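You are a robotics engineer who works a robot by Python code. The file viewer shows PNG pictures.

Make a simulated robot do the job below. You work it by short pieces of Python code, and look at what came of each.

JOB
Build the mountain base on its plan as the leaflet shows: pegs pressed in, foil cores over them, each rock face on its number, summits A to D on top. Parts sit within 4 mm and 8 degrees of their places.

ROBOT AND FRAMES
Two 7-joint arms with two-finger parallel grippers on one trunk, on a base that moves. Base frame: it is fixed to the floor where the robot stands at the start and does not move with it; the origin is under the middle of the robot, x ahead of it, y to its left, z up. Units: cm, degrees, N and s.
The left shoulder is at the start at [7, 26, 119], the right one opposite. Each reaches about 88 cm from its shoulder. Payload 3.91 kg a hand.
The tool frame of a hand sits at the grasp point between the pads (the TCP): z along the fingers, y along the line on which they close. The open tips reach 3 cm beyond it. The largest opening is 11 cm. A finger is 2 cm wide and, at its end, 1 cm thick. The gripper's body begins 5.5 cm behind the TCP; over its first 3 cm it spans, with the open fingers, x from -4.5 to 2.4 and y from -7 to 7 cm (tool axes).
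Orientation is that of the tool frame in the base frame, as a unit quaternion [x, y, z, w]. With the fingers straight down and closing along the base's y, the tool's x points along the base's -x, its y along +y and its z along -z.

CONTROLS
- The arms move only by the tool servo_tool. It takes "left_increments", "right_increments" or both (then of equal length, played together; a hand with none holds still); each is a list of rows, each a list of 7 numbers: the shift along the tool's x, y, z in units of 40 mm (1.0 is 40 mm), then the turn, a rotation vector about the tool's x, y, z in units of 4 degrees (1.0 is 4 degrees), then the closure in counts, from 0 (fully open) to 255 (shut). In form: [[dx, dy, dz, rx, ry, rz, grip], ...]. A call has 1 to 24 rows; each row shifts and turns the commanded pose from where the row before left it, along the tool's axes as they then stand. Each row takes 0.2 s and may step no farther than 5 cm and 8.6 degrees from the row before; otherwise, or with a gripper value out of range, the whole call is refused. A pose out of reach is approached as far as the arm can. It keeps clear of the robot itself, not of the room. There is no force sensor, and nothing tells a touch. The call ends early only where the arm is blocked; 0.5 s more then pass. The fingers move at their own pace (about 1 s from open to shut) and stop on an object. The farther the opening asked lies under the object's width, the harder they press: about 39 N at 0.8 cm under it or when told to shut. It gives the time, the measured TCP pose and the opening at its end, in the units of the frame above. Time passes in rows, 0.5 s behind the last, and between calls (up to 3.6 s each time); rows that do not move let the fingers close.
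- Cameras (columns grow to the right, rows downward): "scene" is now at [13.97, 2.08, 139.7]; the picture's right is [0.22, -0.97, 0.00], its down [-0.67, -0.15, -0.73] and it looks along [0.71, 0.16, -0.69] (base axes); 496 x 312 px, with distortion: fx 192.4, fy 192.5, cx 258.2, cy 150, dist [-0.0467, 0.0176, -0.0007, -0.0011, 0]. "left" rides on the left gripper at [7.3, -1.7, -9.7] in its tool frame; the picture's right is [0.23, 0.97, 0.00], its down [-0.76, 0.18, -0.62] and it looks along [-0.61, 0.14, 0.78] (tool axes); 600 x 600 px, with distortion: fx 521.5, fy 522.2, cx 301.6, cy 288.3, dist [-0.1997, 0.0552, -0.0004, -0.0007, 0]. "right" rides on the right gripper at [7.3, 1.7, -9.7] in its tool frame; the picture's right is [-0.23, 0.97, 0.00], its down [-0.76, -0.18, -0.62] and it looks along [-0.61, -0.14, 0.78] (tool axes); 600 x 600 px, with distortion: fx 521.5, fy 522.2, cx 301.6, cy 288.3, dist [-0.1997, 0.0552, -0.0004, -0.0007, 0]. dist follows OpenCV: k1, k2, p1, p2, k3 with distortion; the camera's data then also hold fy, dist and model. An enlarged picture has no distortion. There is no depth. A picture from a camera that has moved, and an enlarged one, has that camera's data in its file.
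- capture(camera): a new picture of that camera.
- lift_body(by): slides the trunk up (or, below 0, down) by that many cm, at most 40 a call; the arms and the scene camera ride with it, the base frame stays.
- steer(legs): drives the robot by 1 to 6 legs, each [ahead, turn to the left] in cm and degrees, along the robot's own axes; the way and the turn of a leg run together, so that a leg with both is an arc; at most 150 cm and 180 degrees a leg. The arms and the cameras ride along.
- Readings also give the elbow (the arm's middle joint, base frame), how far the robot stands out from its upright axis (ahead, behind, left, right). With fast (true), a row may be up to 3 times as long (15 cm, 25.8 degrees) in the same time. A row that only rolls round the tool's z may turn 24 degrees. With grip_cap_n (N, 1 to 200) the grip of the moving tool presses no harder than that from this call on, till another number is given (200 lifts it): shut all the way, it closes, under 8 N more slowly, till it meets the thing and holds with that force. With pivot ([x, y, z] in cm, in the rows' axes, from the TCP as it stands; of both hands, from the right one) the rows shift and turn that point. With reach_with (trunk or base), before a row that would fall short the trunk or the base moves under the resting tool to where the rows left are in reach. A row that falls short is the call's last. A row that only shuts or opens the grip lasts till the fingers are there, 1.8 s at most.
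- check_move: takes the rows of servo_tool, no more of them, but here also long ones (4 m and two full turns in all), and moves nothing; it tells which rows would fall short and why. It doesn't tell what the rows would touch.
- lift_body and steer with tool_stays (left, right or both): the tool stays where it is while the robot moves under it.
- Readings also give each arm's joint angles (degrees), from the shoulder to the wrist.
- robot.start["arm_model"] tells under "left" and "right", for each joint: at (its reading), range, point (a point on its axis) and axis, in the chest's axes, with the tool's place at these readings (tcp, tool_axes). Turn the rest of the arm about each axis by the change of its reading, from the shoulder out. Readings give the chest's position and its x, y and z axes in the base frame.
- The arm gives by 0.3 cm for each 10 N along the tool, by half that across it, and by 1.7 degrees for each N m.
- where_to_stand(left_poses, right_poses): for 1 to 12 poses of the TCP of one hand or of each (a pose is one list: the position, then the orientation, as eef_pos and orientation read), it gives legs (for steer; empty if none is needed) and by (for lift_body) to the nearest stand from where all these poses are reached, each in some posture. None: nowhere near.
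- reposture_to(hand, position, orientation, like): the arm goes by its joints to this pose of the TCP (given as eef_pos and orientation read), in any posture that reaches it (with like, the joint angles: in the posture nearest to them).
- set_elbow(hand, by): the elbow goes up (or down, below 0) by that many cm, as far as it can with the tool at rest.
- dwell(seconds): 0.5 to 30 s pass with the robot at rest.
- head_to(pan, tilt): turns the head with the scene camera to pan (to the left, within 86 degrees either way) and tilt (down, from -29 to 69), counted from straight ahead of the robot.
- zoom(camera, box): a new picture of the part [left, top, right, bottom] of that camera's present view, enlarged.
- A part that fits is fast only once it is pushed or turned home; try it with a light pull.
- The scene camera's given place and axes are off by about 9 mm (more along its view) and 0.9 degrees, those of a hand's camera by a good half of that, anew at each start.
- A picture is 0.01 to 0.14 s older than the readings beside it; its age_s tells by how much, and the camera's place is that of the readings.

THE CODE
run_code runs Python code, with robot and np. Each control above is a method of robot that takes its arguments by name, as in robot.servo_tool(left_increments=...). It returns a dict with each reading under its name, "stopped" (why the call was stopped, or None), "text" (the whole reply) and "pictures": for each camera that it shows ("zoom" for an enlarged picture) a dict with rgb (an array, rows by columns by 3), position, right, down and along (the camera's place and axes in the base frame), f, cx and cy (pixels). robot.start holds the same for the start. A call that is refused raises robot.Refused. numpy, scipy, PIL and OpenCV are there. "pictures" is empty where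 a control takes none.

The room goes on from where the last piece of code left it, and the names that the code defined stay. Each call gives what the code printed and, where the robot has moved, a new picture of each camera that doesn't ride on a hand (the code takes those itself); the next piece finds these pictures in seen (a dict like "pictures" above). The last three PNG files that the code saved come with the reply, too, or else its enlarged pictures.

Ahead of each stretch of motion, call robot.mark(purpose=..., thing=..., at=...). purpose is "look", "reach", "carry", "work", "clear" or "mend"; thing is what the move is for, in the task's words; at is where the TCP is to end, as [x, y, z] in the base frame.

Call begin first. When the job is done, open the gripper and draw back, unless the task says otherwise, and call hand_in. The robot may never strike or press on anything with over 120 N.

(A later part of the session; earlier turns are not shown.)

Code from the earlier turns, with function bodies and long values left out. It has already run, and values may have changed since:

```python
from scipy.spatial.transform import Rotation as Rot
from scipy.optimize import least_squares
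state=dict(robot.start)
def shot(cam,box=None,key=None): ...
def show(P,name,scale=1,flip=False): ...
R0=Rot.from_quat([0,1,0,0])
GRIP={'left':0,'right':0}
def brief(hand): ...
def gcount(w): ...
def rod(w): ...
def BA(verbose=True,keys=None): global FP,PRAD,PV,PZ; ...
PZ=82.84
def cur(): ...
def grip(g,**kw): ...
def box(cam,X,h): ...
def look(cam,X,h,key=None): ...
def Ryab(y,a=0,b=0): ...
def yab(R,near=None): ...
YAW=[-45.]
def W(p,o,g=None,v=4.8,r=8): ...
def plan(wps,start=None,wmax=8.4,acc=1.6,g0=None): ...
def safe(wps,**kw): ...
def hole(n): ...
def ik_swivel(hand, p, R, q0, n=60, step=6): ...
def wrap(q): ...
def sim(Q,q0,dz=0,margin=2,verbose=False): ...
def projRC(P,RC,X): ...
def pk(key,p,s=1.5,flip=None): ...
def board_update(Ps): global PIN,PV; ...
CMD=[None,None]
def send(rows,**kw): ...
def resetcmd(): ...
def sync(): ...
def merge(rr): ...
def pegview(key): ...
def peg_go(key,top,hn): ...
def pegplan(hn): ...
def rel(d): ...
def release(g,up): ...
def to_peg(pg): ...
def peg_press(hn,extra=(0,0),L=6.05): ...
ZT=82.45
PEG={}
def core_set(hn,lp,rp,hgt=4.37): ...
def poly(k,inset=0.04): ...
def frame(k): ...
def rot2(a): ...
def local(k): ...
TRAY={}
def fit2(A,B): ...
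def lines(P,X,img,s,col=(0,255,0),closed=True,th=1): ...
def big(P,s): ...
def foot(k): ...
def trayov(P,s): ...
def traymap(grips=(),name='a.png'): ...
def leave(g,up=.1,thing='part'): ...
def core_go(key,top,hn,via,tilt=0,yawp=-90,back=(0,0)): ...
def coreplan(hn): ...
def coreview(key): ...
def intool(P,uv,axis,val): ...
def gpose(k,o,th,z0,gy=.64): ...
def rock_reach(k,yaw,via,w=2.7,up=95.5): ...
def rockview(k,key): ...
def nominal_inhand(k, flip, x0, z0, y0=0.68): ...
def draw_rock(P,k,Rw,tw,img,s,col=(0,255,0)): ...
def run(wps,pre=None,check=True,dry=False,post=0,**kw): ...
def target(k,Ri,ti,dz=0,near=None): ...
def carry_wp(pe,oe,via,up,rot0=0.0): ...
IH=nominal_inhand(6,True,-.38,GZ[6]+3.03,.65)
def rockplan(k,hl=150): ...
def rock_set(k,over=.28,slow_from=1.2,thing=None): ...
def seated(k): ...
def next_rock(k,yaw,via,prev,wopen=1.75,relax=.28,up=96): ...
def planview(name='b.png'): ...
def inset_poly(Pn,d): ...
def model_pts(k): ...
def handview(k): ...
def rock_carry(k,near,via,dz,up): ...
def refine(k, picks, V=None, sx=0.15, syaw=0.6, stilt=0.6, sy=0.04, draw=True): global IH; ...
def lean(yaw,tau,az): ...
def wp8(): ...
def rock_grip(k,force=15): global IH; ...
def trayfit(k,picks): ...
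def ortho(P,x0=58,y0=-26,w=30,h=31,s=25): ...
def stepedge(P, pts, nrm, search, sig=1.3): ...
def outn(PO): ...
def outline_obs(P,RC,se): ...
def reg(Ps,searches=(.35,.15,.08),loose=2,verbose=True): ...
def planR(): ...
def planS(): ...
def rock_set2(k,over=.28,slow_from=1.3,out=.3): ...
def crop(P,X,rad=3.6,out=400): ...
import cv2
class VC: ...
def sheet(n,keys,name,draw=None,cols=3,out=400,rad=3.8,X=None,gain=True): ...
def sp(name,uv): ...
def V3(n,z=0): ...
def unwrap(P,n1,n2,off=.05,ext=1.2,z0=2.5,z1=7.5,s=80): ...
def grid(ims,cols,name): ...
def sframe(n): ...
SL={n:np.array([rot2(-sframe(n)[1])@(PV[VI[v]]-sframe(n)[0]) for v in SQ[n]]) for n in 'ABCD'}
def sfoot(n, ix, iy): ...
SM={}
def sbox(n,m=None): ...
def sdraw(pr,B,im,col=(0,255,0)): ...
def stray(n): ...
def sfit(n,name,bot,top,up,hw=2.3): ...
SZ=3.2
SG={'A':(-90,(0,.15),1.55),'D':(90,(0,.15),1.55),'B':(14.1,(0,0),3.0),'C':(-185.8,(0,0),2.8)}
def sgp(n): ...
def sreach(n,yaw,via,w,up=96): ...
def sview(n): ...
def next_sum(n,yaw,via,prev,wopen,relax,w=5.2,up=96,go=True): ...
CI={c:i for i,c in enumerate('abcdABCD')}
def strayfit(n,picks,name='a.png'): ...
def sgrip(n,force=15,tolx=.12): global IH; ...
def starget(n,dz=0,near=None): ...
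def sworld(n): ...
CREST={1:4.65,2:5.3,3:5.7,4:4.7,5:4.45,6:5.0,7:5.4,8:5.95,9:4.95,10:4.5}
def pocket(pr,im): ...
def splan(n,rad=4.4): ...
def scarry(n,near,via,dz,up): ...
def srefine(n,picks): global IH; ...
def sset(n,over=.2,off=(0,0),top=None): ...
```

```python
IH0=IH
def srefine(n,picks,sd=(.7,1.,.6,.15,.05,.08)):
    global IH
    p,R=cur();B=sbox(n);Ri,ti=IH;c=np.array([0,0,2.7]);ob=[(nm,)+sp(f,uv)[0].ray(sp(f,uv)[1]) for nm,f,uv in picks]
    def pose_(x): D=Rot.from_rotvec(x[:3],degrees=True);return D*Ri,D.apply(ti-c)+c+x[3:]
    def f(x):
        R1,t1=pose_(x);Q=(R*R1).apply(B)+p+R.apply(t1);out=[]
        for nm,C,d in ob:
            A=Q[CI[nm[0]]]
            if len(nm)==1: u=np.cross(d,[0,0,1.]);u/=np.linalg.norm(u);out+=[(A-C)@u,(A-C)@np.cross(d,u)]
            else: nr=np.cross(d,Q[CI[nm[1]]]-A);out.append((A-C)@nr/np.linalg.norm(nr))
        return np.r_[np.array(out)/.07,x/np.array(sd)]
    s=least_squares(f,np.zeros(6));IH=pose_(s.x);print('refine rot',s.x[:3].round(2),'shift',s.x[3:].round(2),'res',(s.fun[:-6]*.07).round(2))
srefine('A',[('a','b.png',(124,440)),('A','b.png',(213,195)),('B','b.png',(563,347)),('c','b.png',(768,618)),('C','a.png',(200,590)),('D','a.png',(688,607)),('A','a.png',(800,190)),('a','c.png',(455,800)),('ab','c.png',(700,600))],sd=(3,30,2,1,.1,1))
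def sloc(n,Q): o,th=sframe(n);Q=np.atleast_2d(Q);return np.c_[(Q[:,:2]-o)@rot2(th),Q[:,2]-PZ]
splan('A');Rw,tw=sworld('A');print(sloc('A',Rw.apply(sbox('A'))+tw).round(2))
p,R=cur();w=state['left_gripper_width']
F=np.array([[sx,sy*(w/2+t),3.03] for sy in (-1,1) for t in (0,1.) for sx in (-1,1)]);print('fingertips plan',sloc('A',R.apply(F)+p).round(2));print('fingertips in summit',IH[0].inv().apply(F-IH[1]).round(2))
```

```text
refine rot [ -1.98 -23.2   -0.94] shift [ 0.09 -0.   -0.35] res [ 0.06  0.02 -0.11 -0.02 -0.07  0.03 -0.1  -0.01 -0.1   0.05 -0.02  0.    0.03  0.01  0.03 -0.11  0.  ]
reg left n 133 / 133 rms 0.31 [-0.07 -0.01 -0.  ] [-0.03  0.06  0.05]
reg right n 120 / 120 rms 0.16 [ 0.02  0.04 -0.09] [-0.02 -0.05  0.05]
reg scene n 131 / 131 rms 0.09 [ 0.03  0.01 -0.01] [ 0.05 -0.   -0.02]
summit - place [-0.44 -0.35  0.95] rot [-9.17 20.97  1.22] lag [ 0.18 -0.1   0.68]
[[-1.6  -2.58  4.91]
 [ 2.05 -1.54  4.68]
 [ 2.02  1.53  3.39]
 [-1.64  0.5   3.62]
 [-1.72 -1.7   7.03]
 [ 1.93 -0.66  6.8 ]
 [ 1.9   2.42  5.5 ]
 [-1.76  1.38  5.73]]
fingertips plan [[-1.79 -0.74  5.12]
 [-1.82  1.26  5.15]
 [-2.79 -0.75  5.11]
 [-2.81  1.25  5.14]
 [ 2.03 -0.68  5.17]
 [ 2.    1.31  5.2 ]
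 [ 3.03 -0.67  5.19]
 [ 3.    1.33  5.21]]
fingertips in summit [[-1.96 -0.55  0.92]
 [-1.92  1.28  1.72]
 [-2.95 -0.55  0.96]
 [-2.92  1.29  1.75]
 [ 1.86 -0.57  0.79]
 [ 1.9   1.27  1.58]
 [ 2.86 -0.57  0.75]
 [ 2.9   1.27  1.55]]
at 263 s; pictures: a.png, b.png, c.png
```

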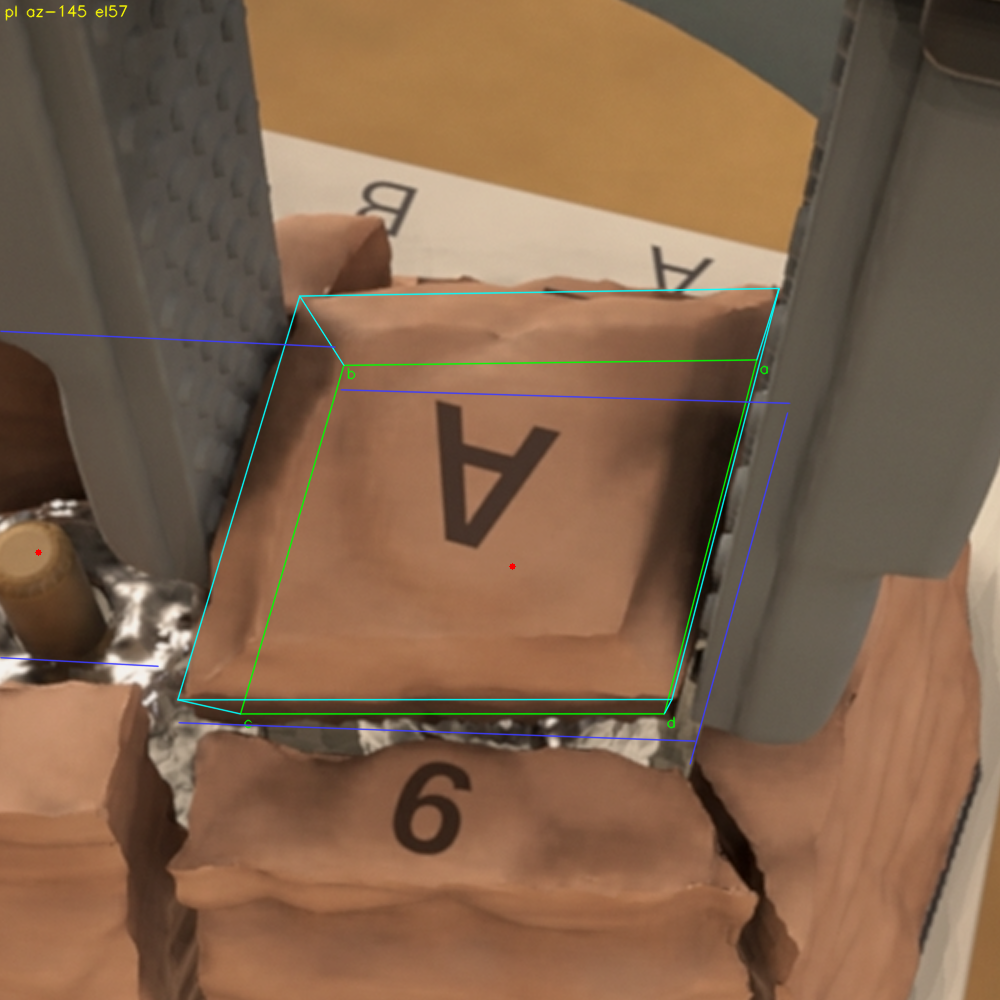

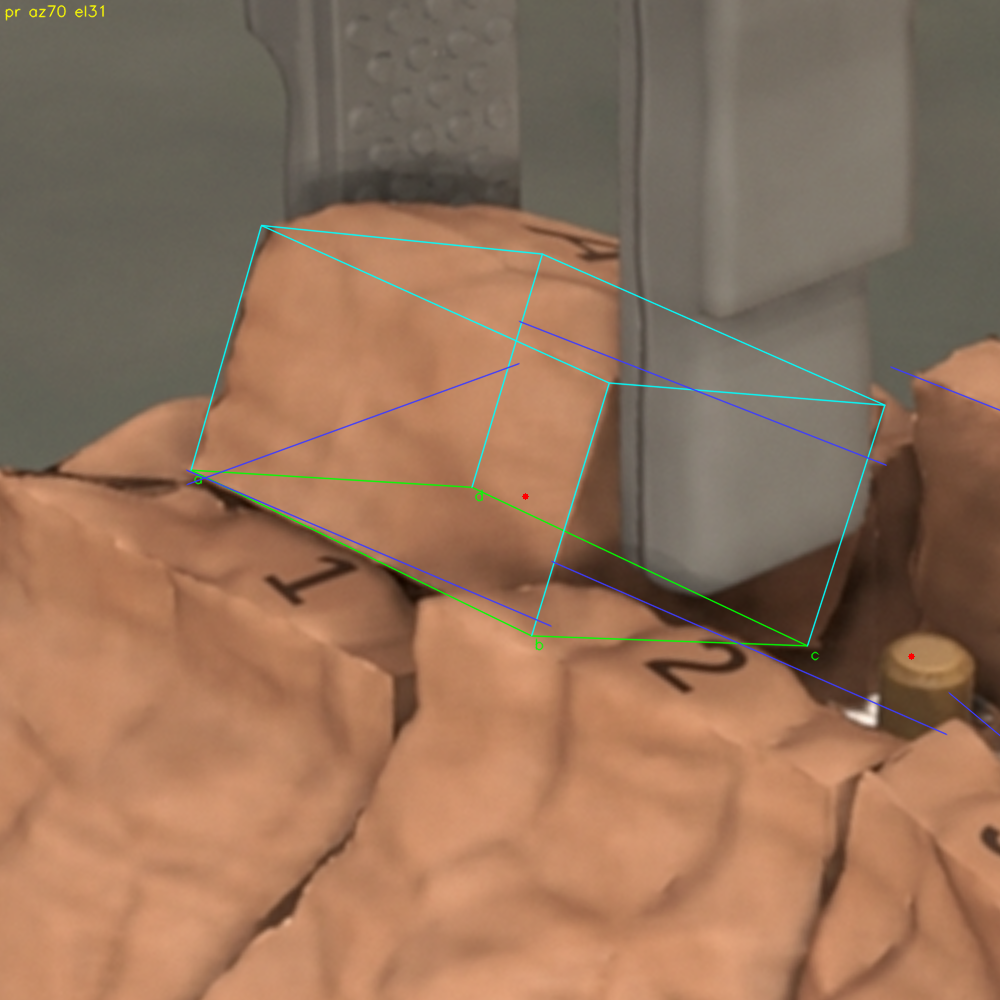

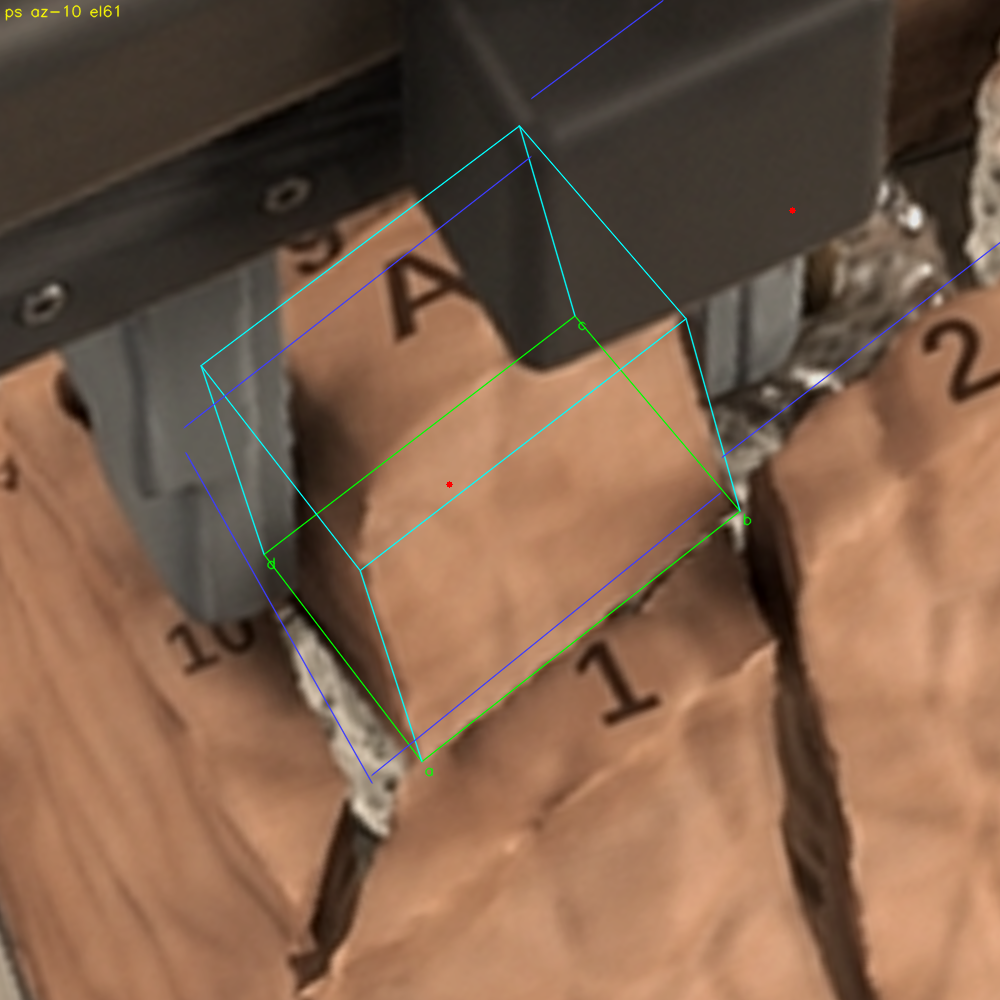

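```python
def sdes(n,x,y,z,tilt=0,tiltx=0):
    # wanted part pose: bottom centre at x along / y across the pocket, z over the board; tilt>0: far edge lower; tiltx>0: +x end lower
    o,th=sframe(n);e=SL[n][1]-SL[n][0];al=np.degrees(np.arctan2(e[1],e[0]));u=np.r_[rot2(th+al)@[1,0],0];v=np.cross([0,0,1.],u)
    Rw=Rot.from_rotvec(-u*tilt+v*tiltx,degrees=True)*Rot.from_euler('z',th,degrees=True);tw=np.r_[o,PZ+z]+u*x+v*y
    Rt=Rw*IH[0].inv();return tw-Rt.apply(IH[1]),Rt
def sstate(n):
    o,th=sframe(n);e=SL[n][1]-SL[n][0];al=np.degrees(np.arctan2(e[1],e[0]));u=np.r_[rot2(th+al)@[1,0],0];v=np.cross([0,0,1.],u)
    Rw,tw=sworld(n);d=tw-np.r_[o,PZ];r=(Rw*Rot.from_euler('z',-th,degrees=True)).as_rotvec(degrees=True)
    print('state x,y,z',np.round([d@u,d@v,d[2]],2),'tilt',round(-r@u,1),'tiltx',round(r@v,1),'yaw',round(r[2],1))
sstate('A')
LAG=np.array([.04,-.02,.15])
pe,Rt=sdes('A',.12,-.17,4.75,8);print(pe,yab(Rt),CMD[0],yab(CMD[1]))
wp=[W(rel([0,0,.75]),yab(CMD[1]),v=.5,r=.1),W(pe-LAG,yab(Rt),v=.4)]
pf,Rf=sdes('A',.05,0,3.6,0)
if run(wp+[W(pf-LAG,yab(Rf),v=.4)],dry=True):
    robot.mark(purpose='mend',thing='summit A',at=pe.tolist());run(wp);splan('A');sstate('A')
```

```text
state x,y,z [ 0.06 -0.56  4.15] tilt 22.6 tiltx 3.3 yaw 1.2
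[69.426 -5.123 92.669] [-163.691    0.185   15.746] [69.902 -4.827 91.323] [-162.944    0.058    0.501]
7 rows: 8.4 every row is in reach
4 rows 8.4 left p [69.41 -5.24 92.63] yaw,pitch,roll [-163.6     15.776    0.183] w 3.82 q [91.2, 12.3, -120.7, 109.5, -72.9, -18.9, 51.6] stopped None
reg left n 120 / 120 rms 0.44 [-0.13 -0.03 -0.  ] [-0.03  0.08  0.09]
reg right n 124 / 124 rms 0.16 [ 0.02  0.06 -0.07] [-0.05  0.01 -0.  ]
reg scene n 126 / 126 rms 0.11 [ 0.02  0.   -0.  ] [ 0.03  0.01 -0.02]
summit - place [-0.11 -0.25  1.61] rot [-4.36  6.86  0.05] lag [ 0.02 -0.07  0.21]
state x,y,z [ 0.16 -0.22  4.81] tilt 8.1 tiltx -0.1 yaw 0.1
at 265 s; pictures: scene, a.png, b.png, c.png
```

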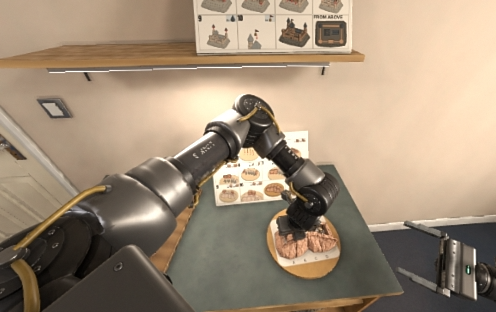

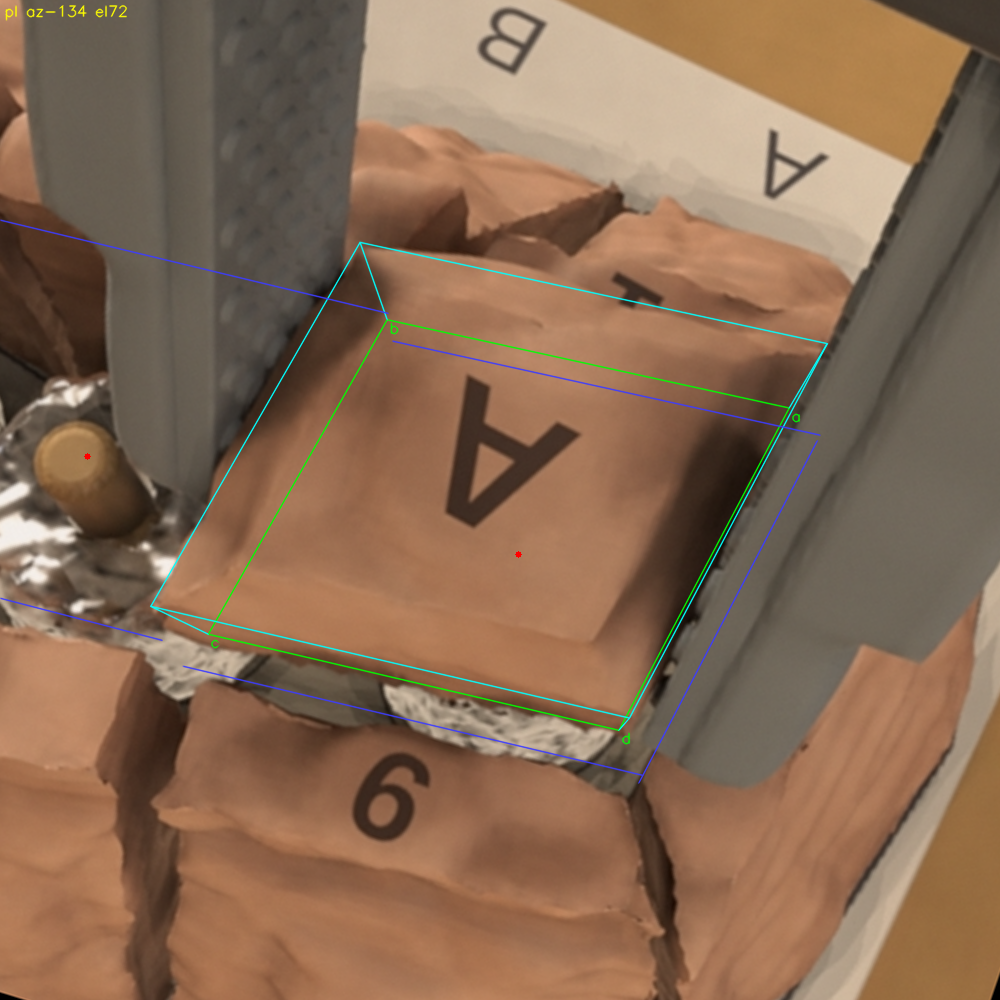

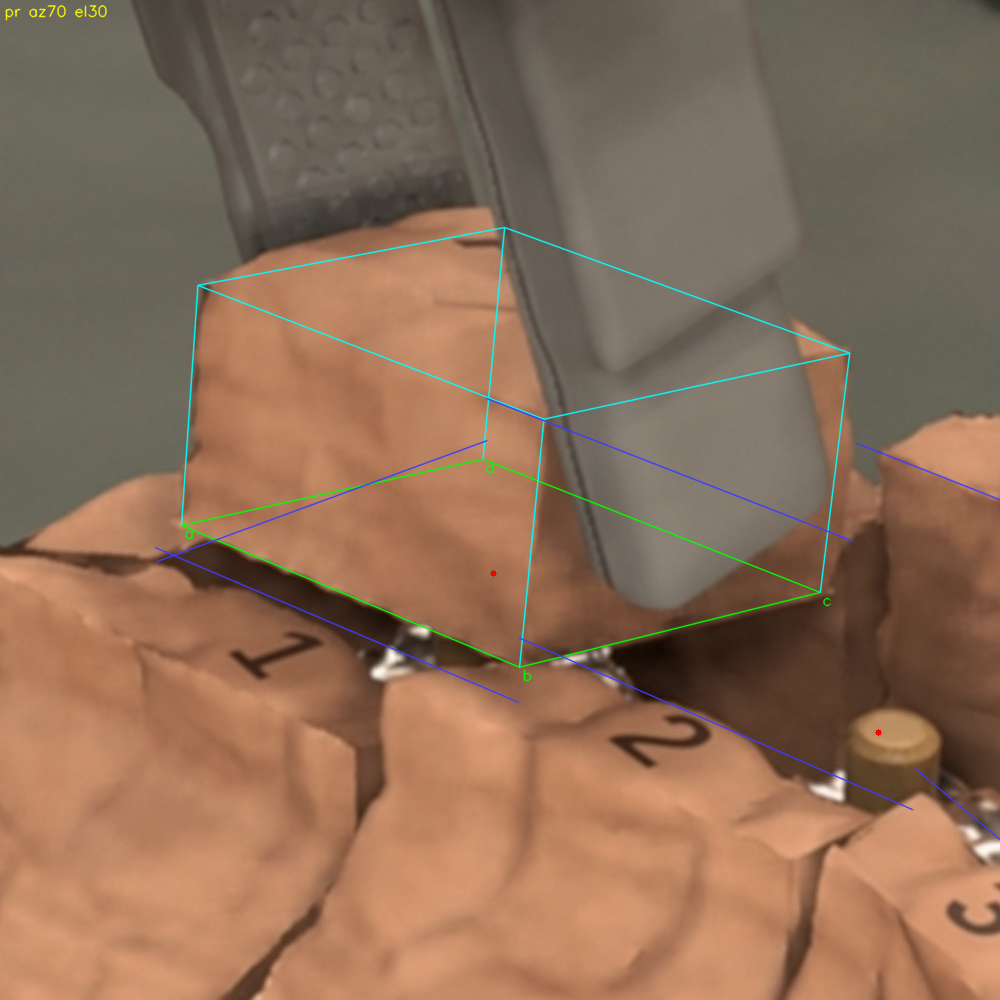

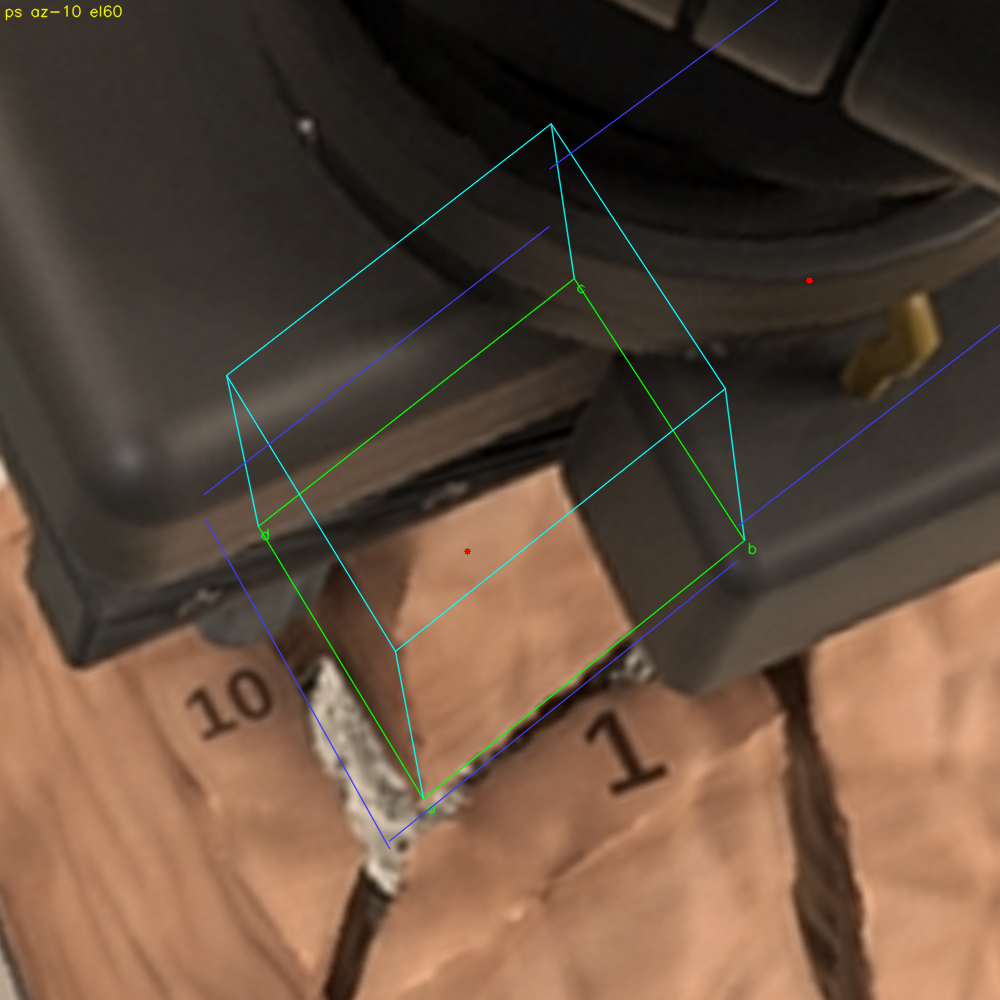

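```python
LAG=cur()[0]-CMD[0]
def swp(n,x,y,z,t=0,tx=0,v=.3,r=.1):
    pe,Rt=sdes(n,x,y,z,t,tx);return W(pe-LAG,yab(Rt),v=v,r=r)
wp=[swp('A',.13,.13,4.7,7),swp('A',.12,.13,4.25,3)]
robot.mark(purpose='mend',thing='summit A',at=wp[-1]['p'].tolist());run(wp);splan('A');sstate('A')
```

```text
3 rows 8.4 left p [69.33 -5.15 92.14] yaw,pitch,roll [-164.324   20.981   -1.196] w 3.8 q [92.5, 6.5, -125.9, 109.0, -73.6, -19.8, 57.3] stopped None
reg left n 137 / 138 rms 0.42 [-0.09 -0.02  0.09] [-0.03 -0.05  0.09]
reg right n 120 / 120 rms 0.15 [ 0.01  0.13 -0.05] [-0.03  0.05 -0.04]
reg scene n 136 / 136 rms 0.09 [ 0.02 -0.01 -0.  ] [ 0.03  0.01 -0.01]
summit - place [ 0.07 -0.15  1.2 ] rot [-1.64  2.14 -0.04] lag [-0.11 -0.18  0.35]
state x,y,z [ 0.16 -0.02  4.4 ] tilt 2.7 tiltx -0.3 yaw -0.0
at 266 s; pictures: scene, a.png, b.png, c.png
```

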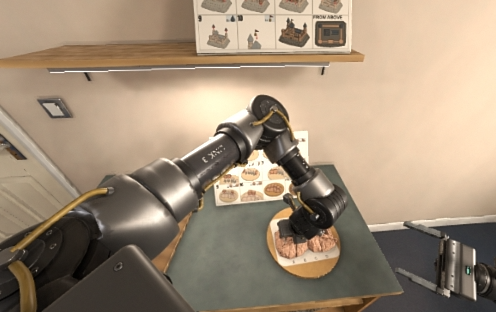

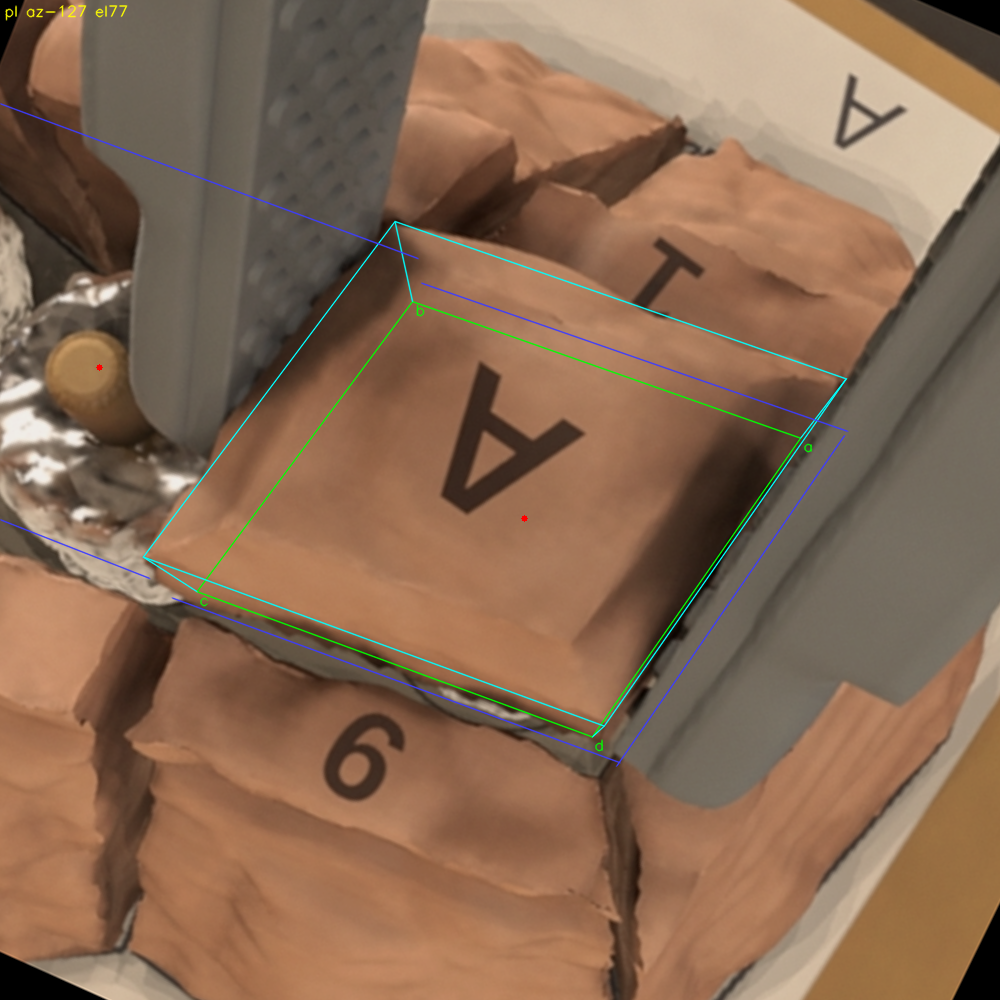

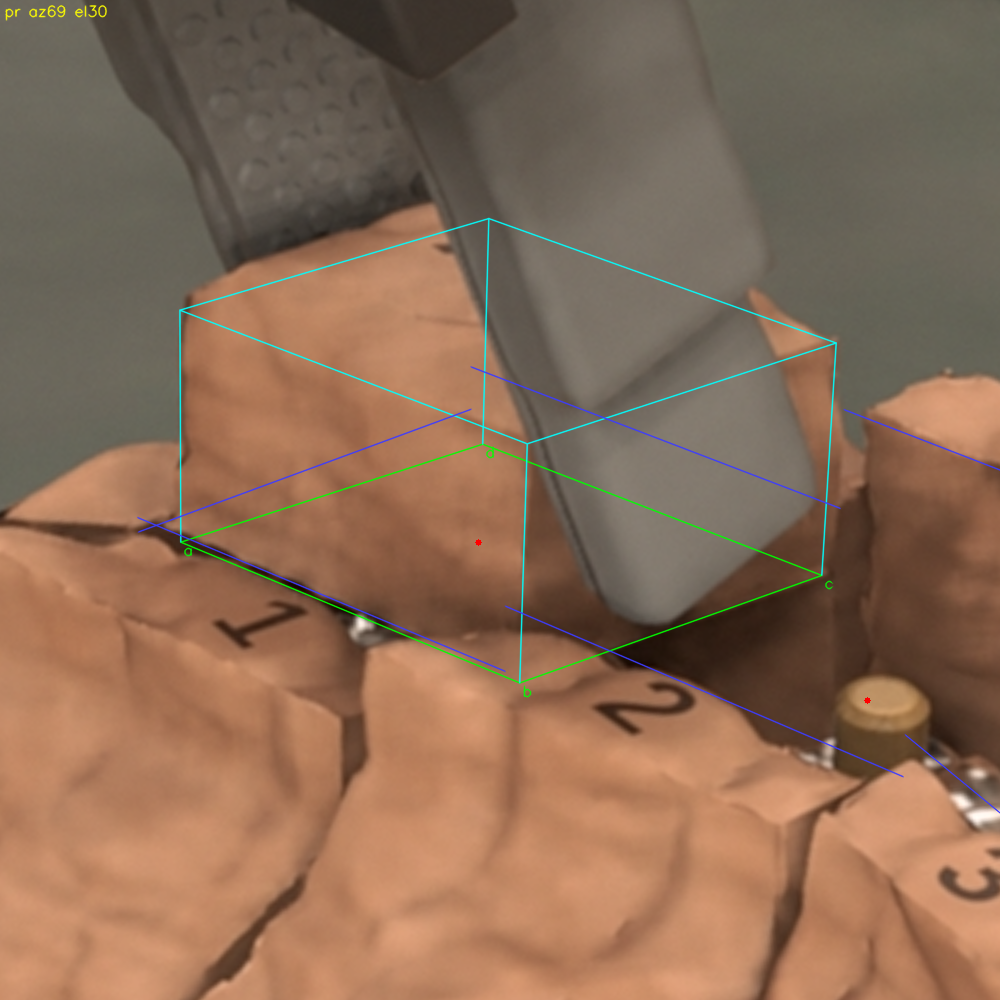

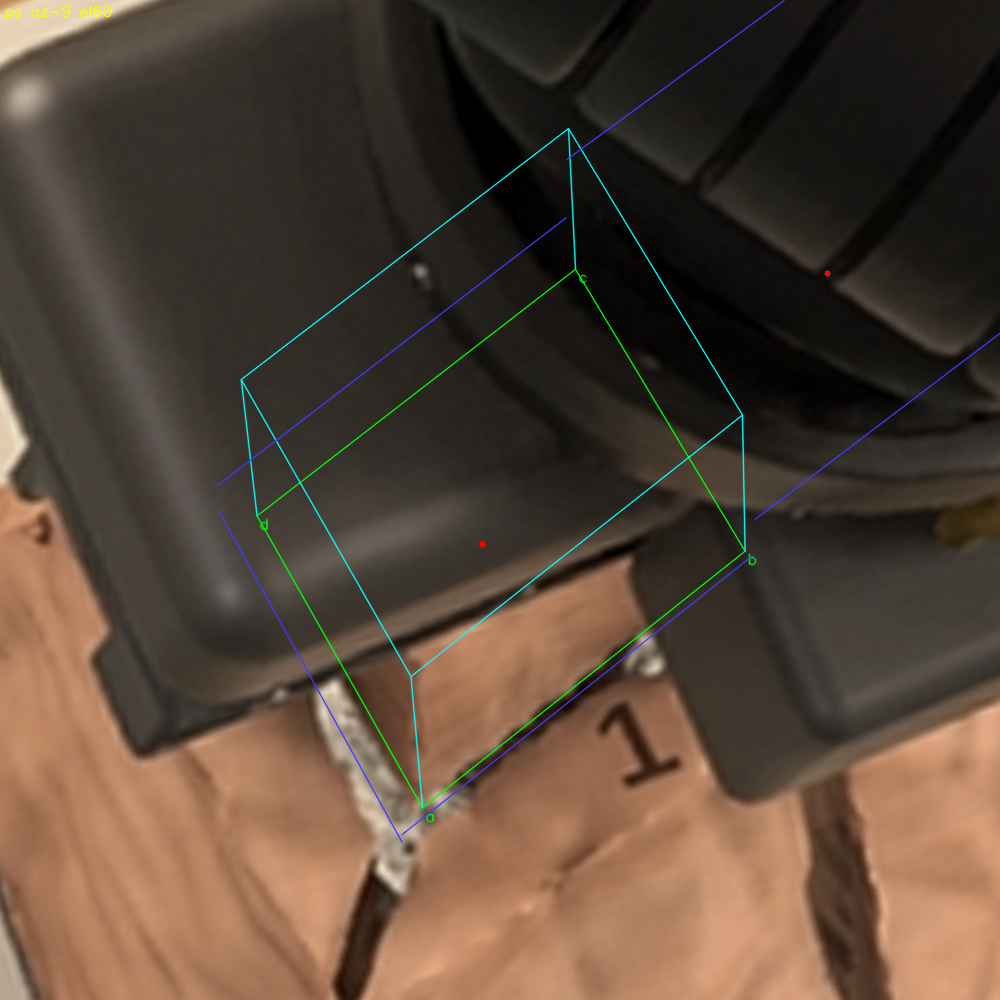

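```python
print('raw lag',(np.array(state['left_eef_pos'])-CMD[0]).round(2),'prev LAG',LAG.round(2))
c=(V3('I1',4.65)+V3('I2',4.65))/2
look('right',c,50,'z1');look('scene',c,15,'z2');c2=(V3('I9',4.95)+V3('I10',4.95))/2;look('left',c2,110,'z3')
sheet('A',['z1'],'a.png',None,1,1000,2.4,c);sheet('A',['z2'],'b.png',None,1,1000,2.6,c);sheet('A',['z3'],'c.png',None,1,1000,2.6,c2)
```

```text
raw lag [-0.03 -0.07  0.22] prev LAG [ 0.02 -0.07  0.21]
at 266 s; pictures: a.png, b.png, c.png
```

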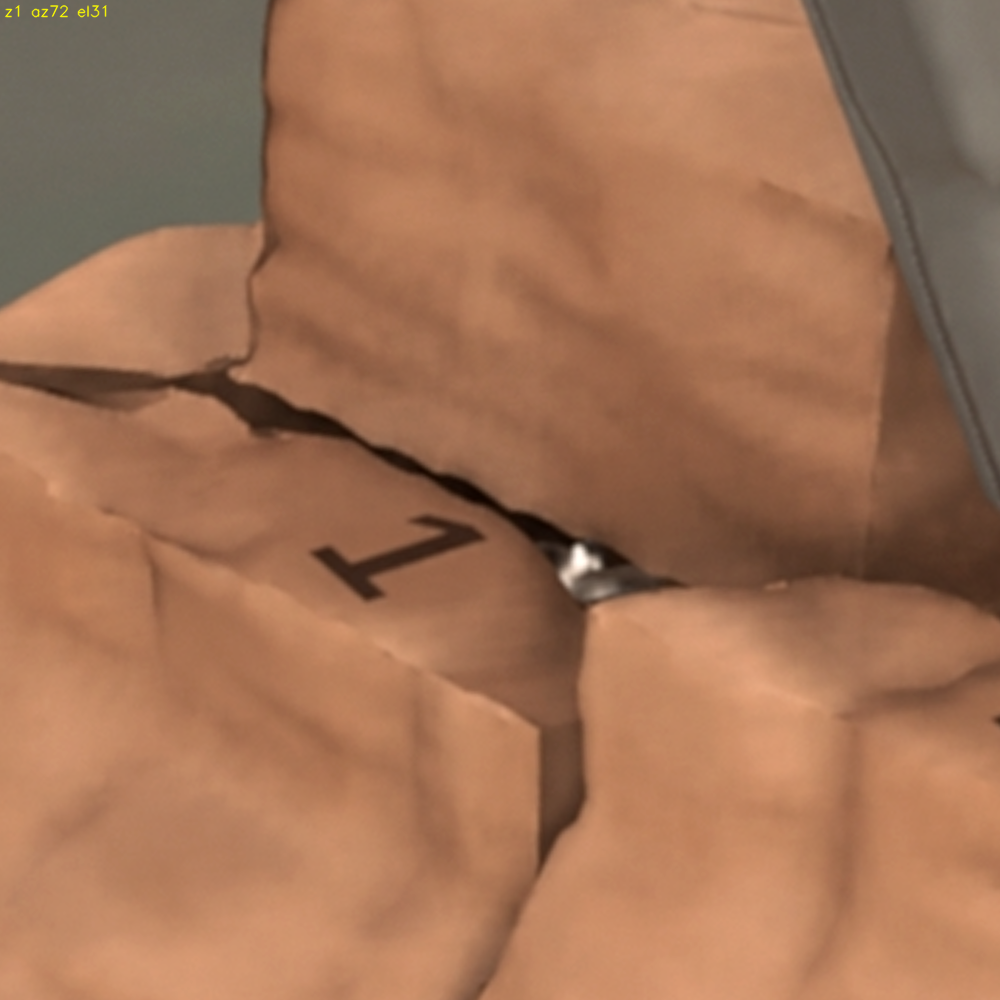

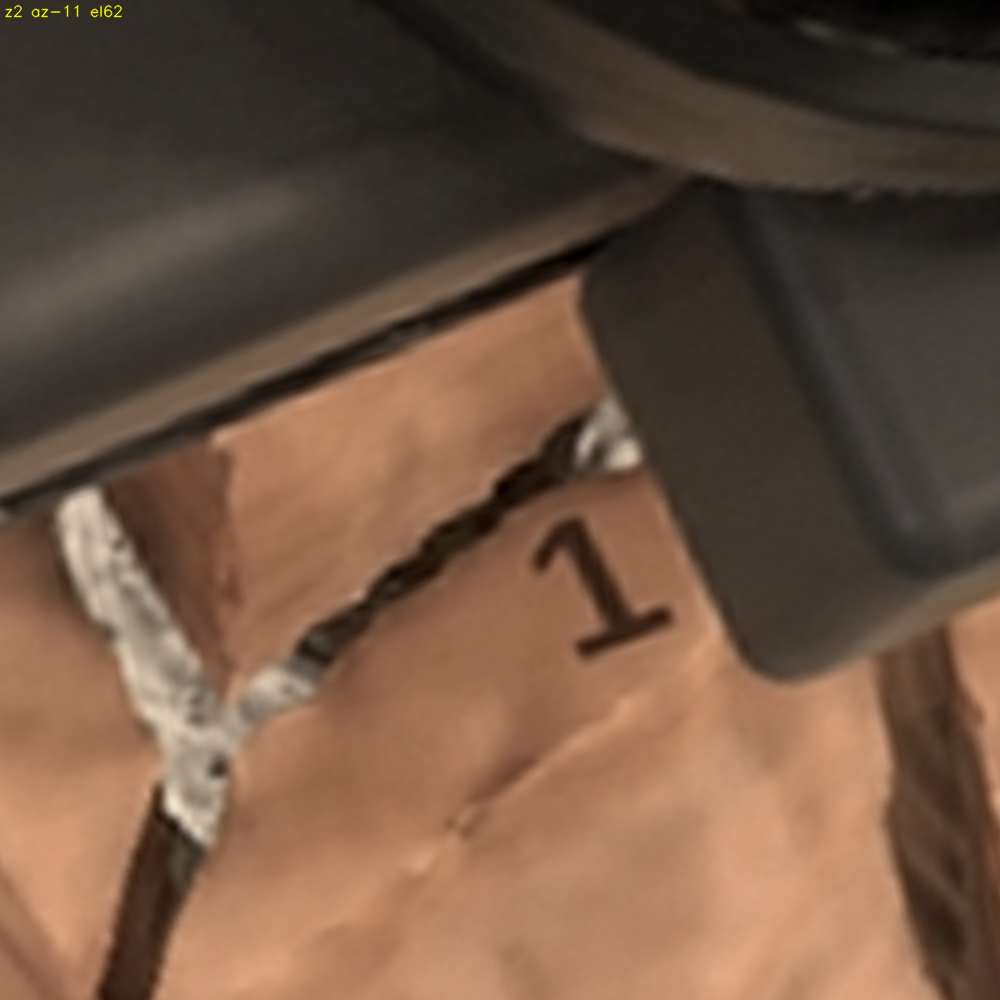

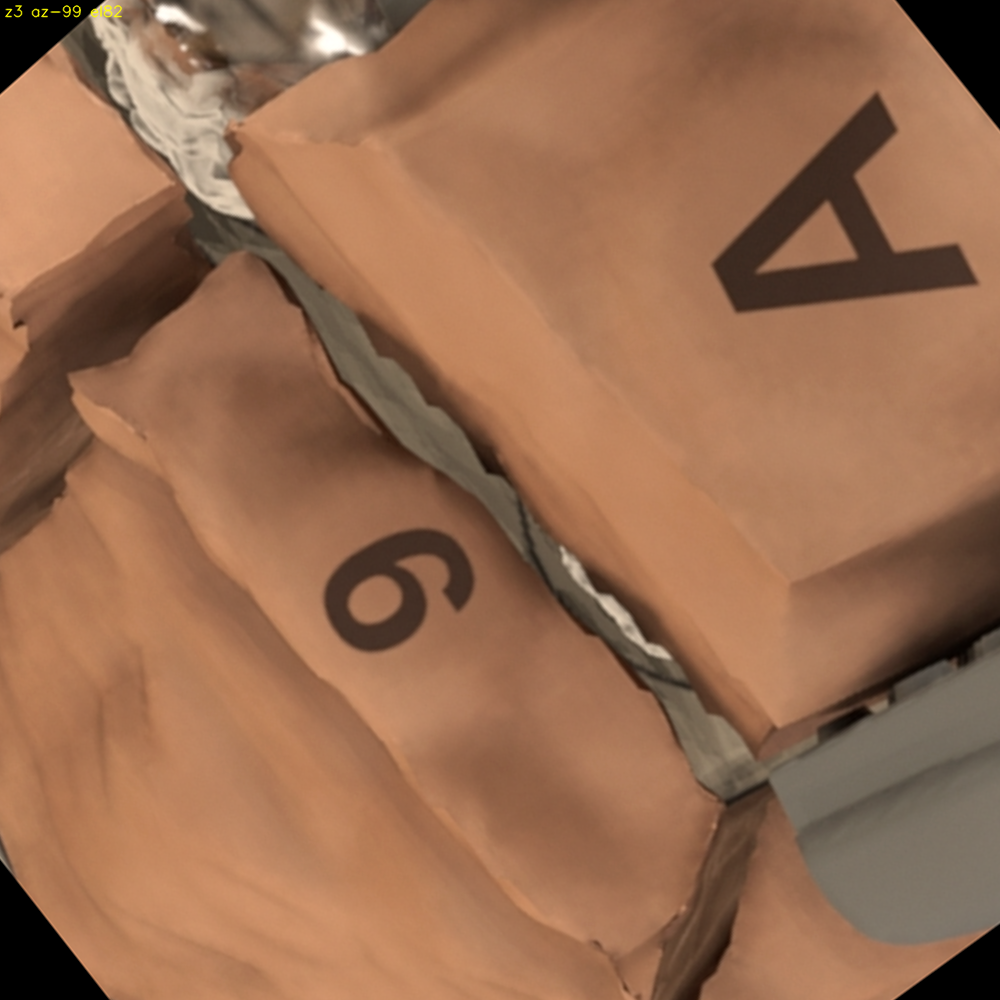

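```python
wp=[swp('A',.08,.15,3.9,1),swp('A',.05,.13,3.5,0)]
robot.mark(purpose='carry',thing='summit A',at=wp[-1]['p'].tolist());run(wp);splan('A');sstate('A');print('raw lag',(np.array(state['left_eef_pos'])-CMD[0]).round(2))
p,R=cur();w=state['left_gripper_width']
F=np.array([[sx,sy*(w/2+t),3.03] for sy in (-1,1) for t in (0,1.) for sx in (-1,1)]);print('fingertips plan',sloc('A',R.apply(F)+p).round(2))
```

```text
3 rows 8.4 left p [69.14 -5.26 91.78] yaw,pitch,roll [-164.472   23.929   -2.126] w 3.83 q [91.6, 3.9, -127.0, 108.0, -75.8, -20.6, 60.0] stopped None
reg left n 105 / 108 rms 0.43 [-0.06 -0.01 -0.06] [ 0.02 -0.03 -0.01]
reg right n 123 / 123 rms 0.16 [-0.06  0.04 -0.01] [0.04 0.02 0.01]
reg scene n 143 / 143 rms 0.1 [ 0.02  0.01 -0.  ] [ 0.04  0.01 -0.02]
summit - place [ 0.07 -0.03  0.76] rot [ 0.07 -0.42 -0.02] lag [-0.07 -0.13  0.67]
state x,y,z [0.06 0.05 3.96] tilt -0.4 tiltx -0.2 yaw -0.0
raw lag [-0.   -0.12  0.65]
fingertips plan [[-1.91 -0.49  4.87]
 [-1.88  1.33  5.68]
 [-2.91 -0.49  4.91]
 [-2.88  1.34  5.72]
 [ 1.91 -0.51  4.75]
 [ 1.95  1.32  5.55]
 [ 2.91 -0.51  4.71]
 [ 2.95  1.32  5.52]]
at 267 s; pictures: scene, a.png, b.png, c.png
```

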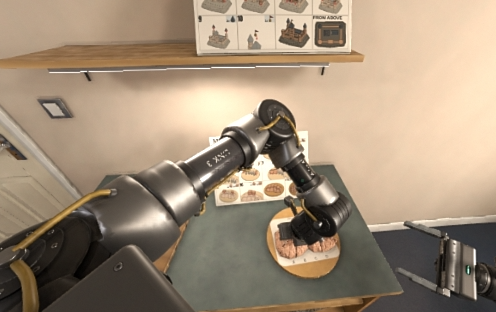

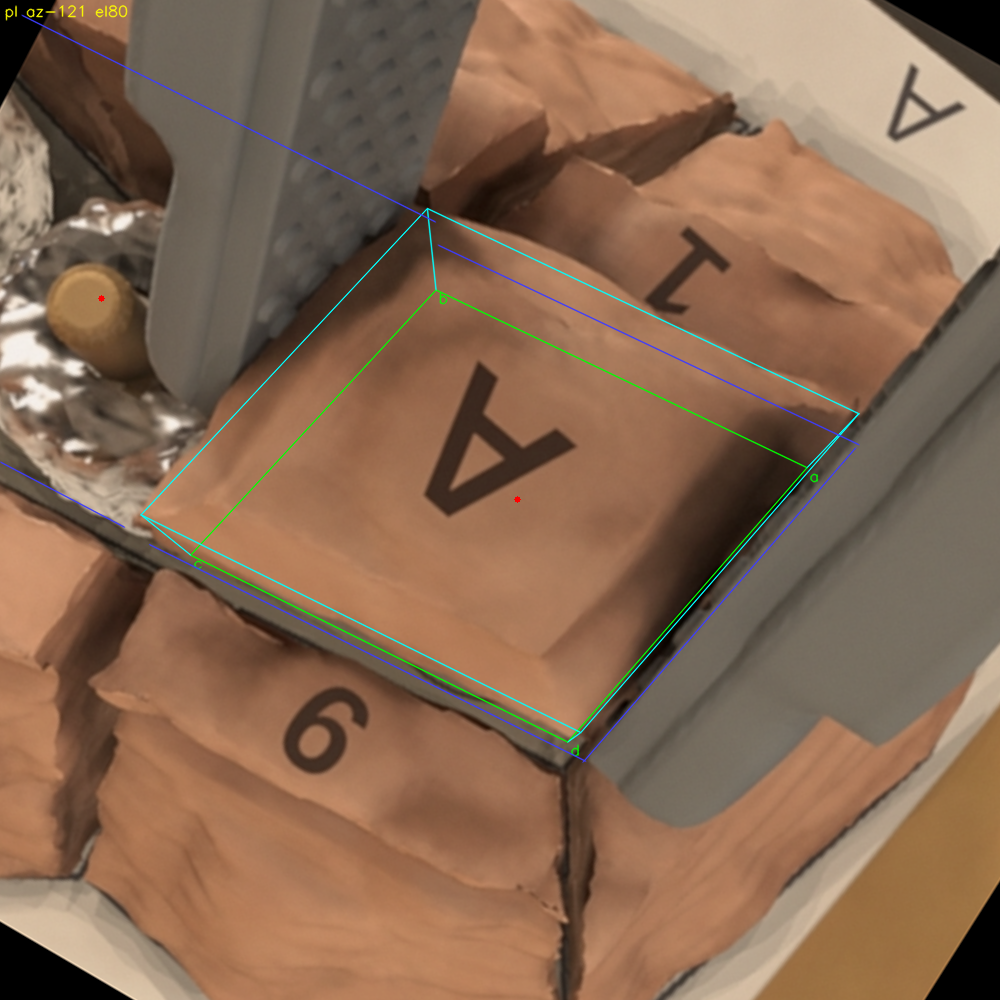

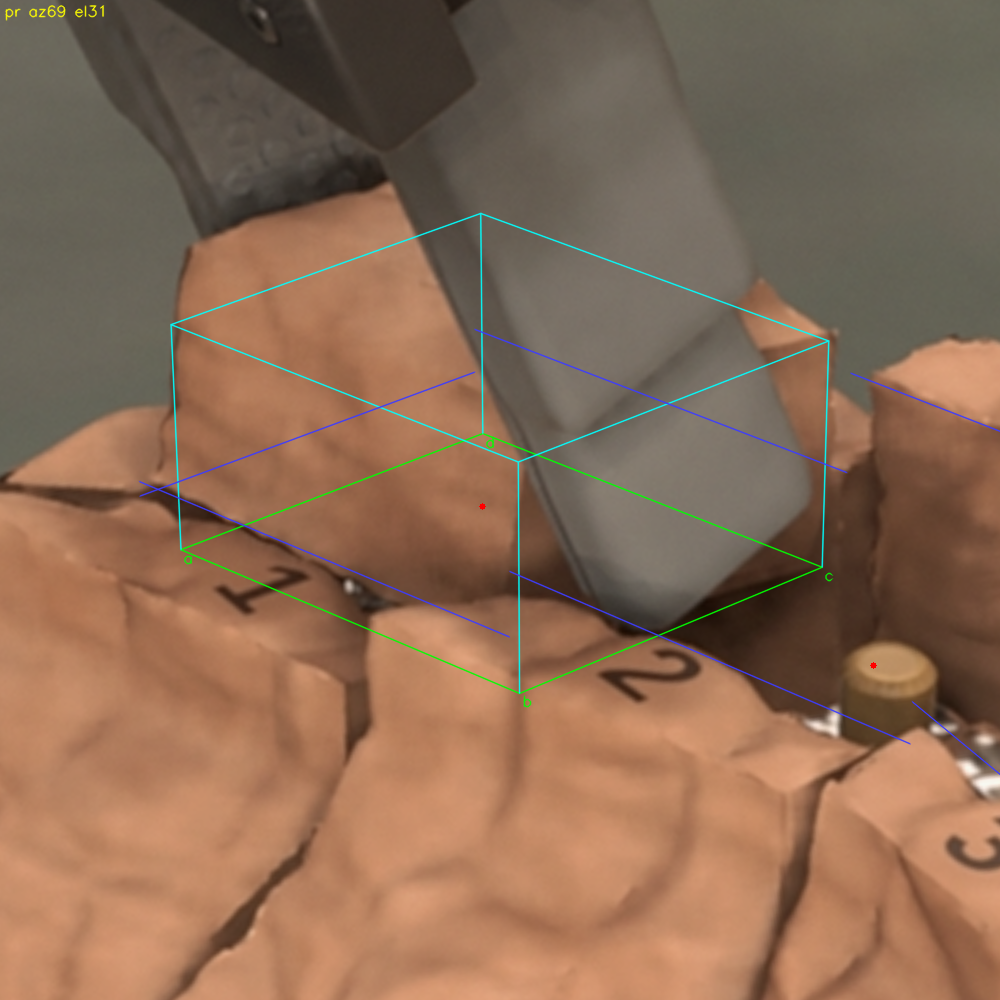

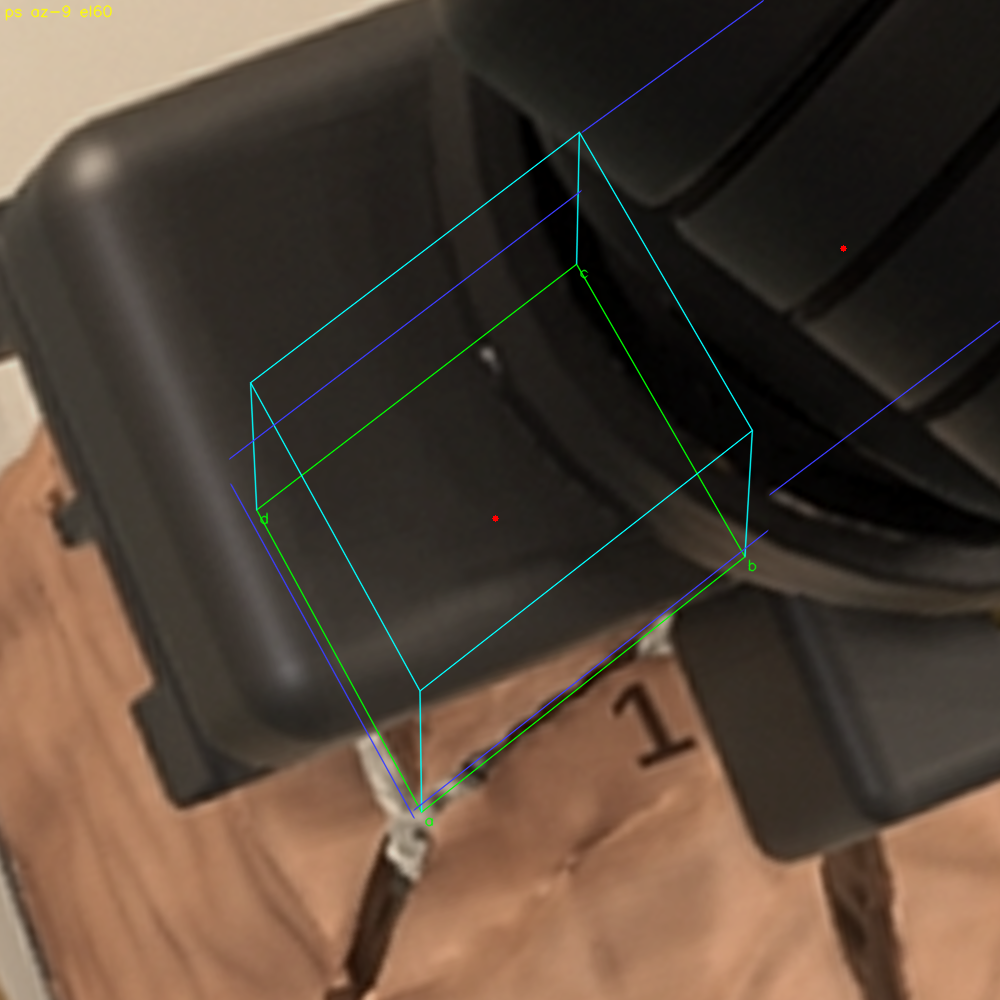

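```python
srefine('A',[('a','b.png',(160,485)),('A','b.png',(188,247)),('C','b.png',(833,337)),('bc','b.png',(760,590)),('ab','b.png',(330,565)),('C','a.png',(140,518)),('D','a.png',(572,735)),('A','a.png',(855,408)),('a','c.png',(420,800)),('ab','c.png',(600,668))],sd=(2,15,1.5,.6,.08,.6))
splan('A');sstate('A');Rw,tw=sworld('A');print(sloc('A',Rw.apply(sbox('A'))+tw).round(2));print('fingertips in summit',IH[0].inv().apply(F-IH[1]).round(2))
look('left',c2,110,'z3');sheet('A',['z3'],'c.png',lambda v,im:pocket(v.proj,im),1,1000,2.6,c2)
```

```text
refine rot [ 0.52 -8.72  1.  ] shift [ 0.12 -0.01 -0.28] res [-0.03  0.   -0.05  0.02  0.03  0.04 -0.04  0.04 -0.05 -0.04  0.03  0.04  0.05 -0.04  0.06 -0.05 -0.01]
reg left n 105 / 108 rms 0.43 [-0.06 -0.01 -0.06] [ 0.02 -0.03 -0.01]
reg right n 121 / 121 rms 0.16 [-0.06  0.03 -0.01] [0.04 0.02 0.01]
reg scene n 143 / 143 rms 0.09 [ 0.02  0.01 -0.  ] [ 0.04  0.01 -0.02]
summit - place [-0.16 -0.07  1.11] rot [-1.56  8.21 -0.43] lag [-0.07 -0.13  0.66]
state x,y,z [-0.03 -0.17  4.31] tilt 7.8 tiltx 3.0 yaw -0.4
[[-1.83 -2.31  4.65]
 [ 1.85 -1.34  4.46]
 [ 1.87  1.96  3.97]
 [-1.81  1.    4.17]
 [-1.8  -1.97  6.93]
 [ 1.88 -1.01  6.73]
 [ 1.91  2.29  6.25]
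 [-1.77  1.33  6.44]]
fingertips in summit [[-1.94 -0.41  0.48]
 [-1.93  1.28  1.54]
 [-2.94 -0.42  0.5 ]
 [-2.93  1.27  1.56]
 [ 1.89 -0.38  0.41]
 [ 1.9   1.31  1.47]
 [ 2.89 -0.37  0.39]
 [ 2.9   1.32  1.45]]
at 267 s; pictures: a.png, b.png, c.png
```

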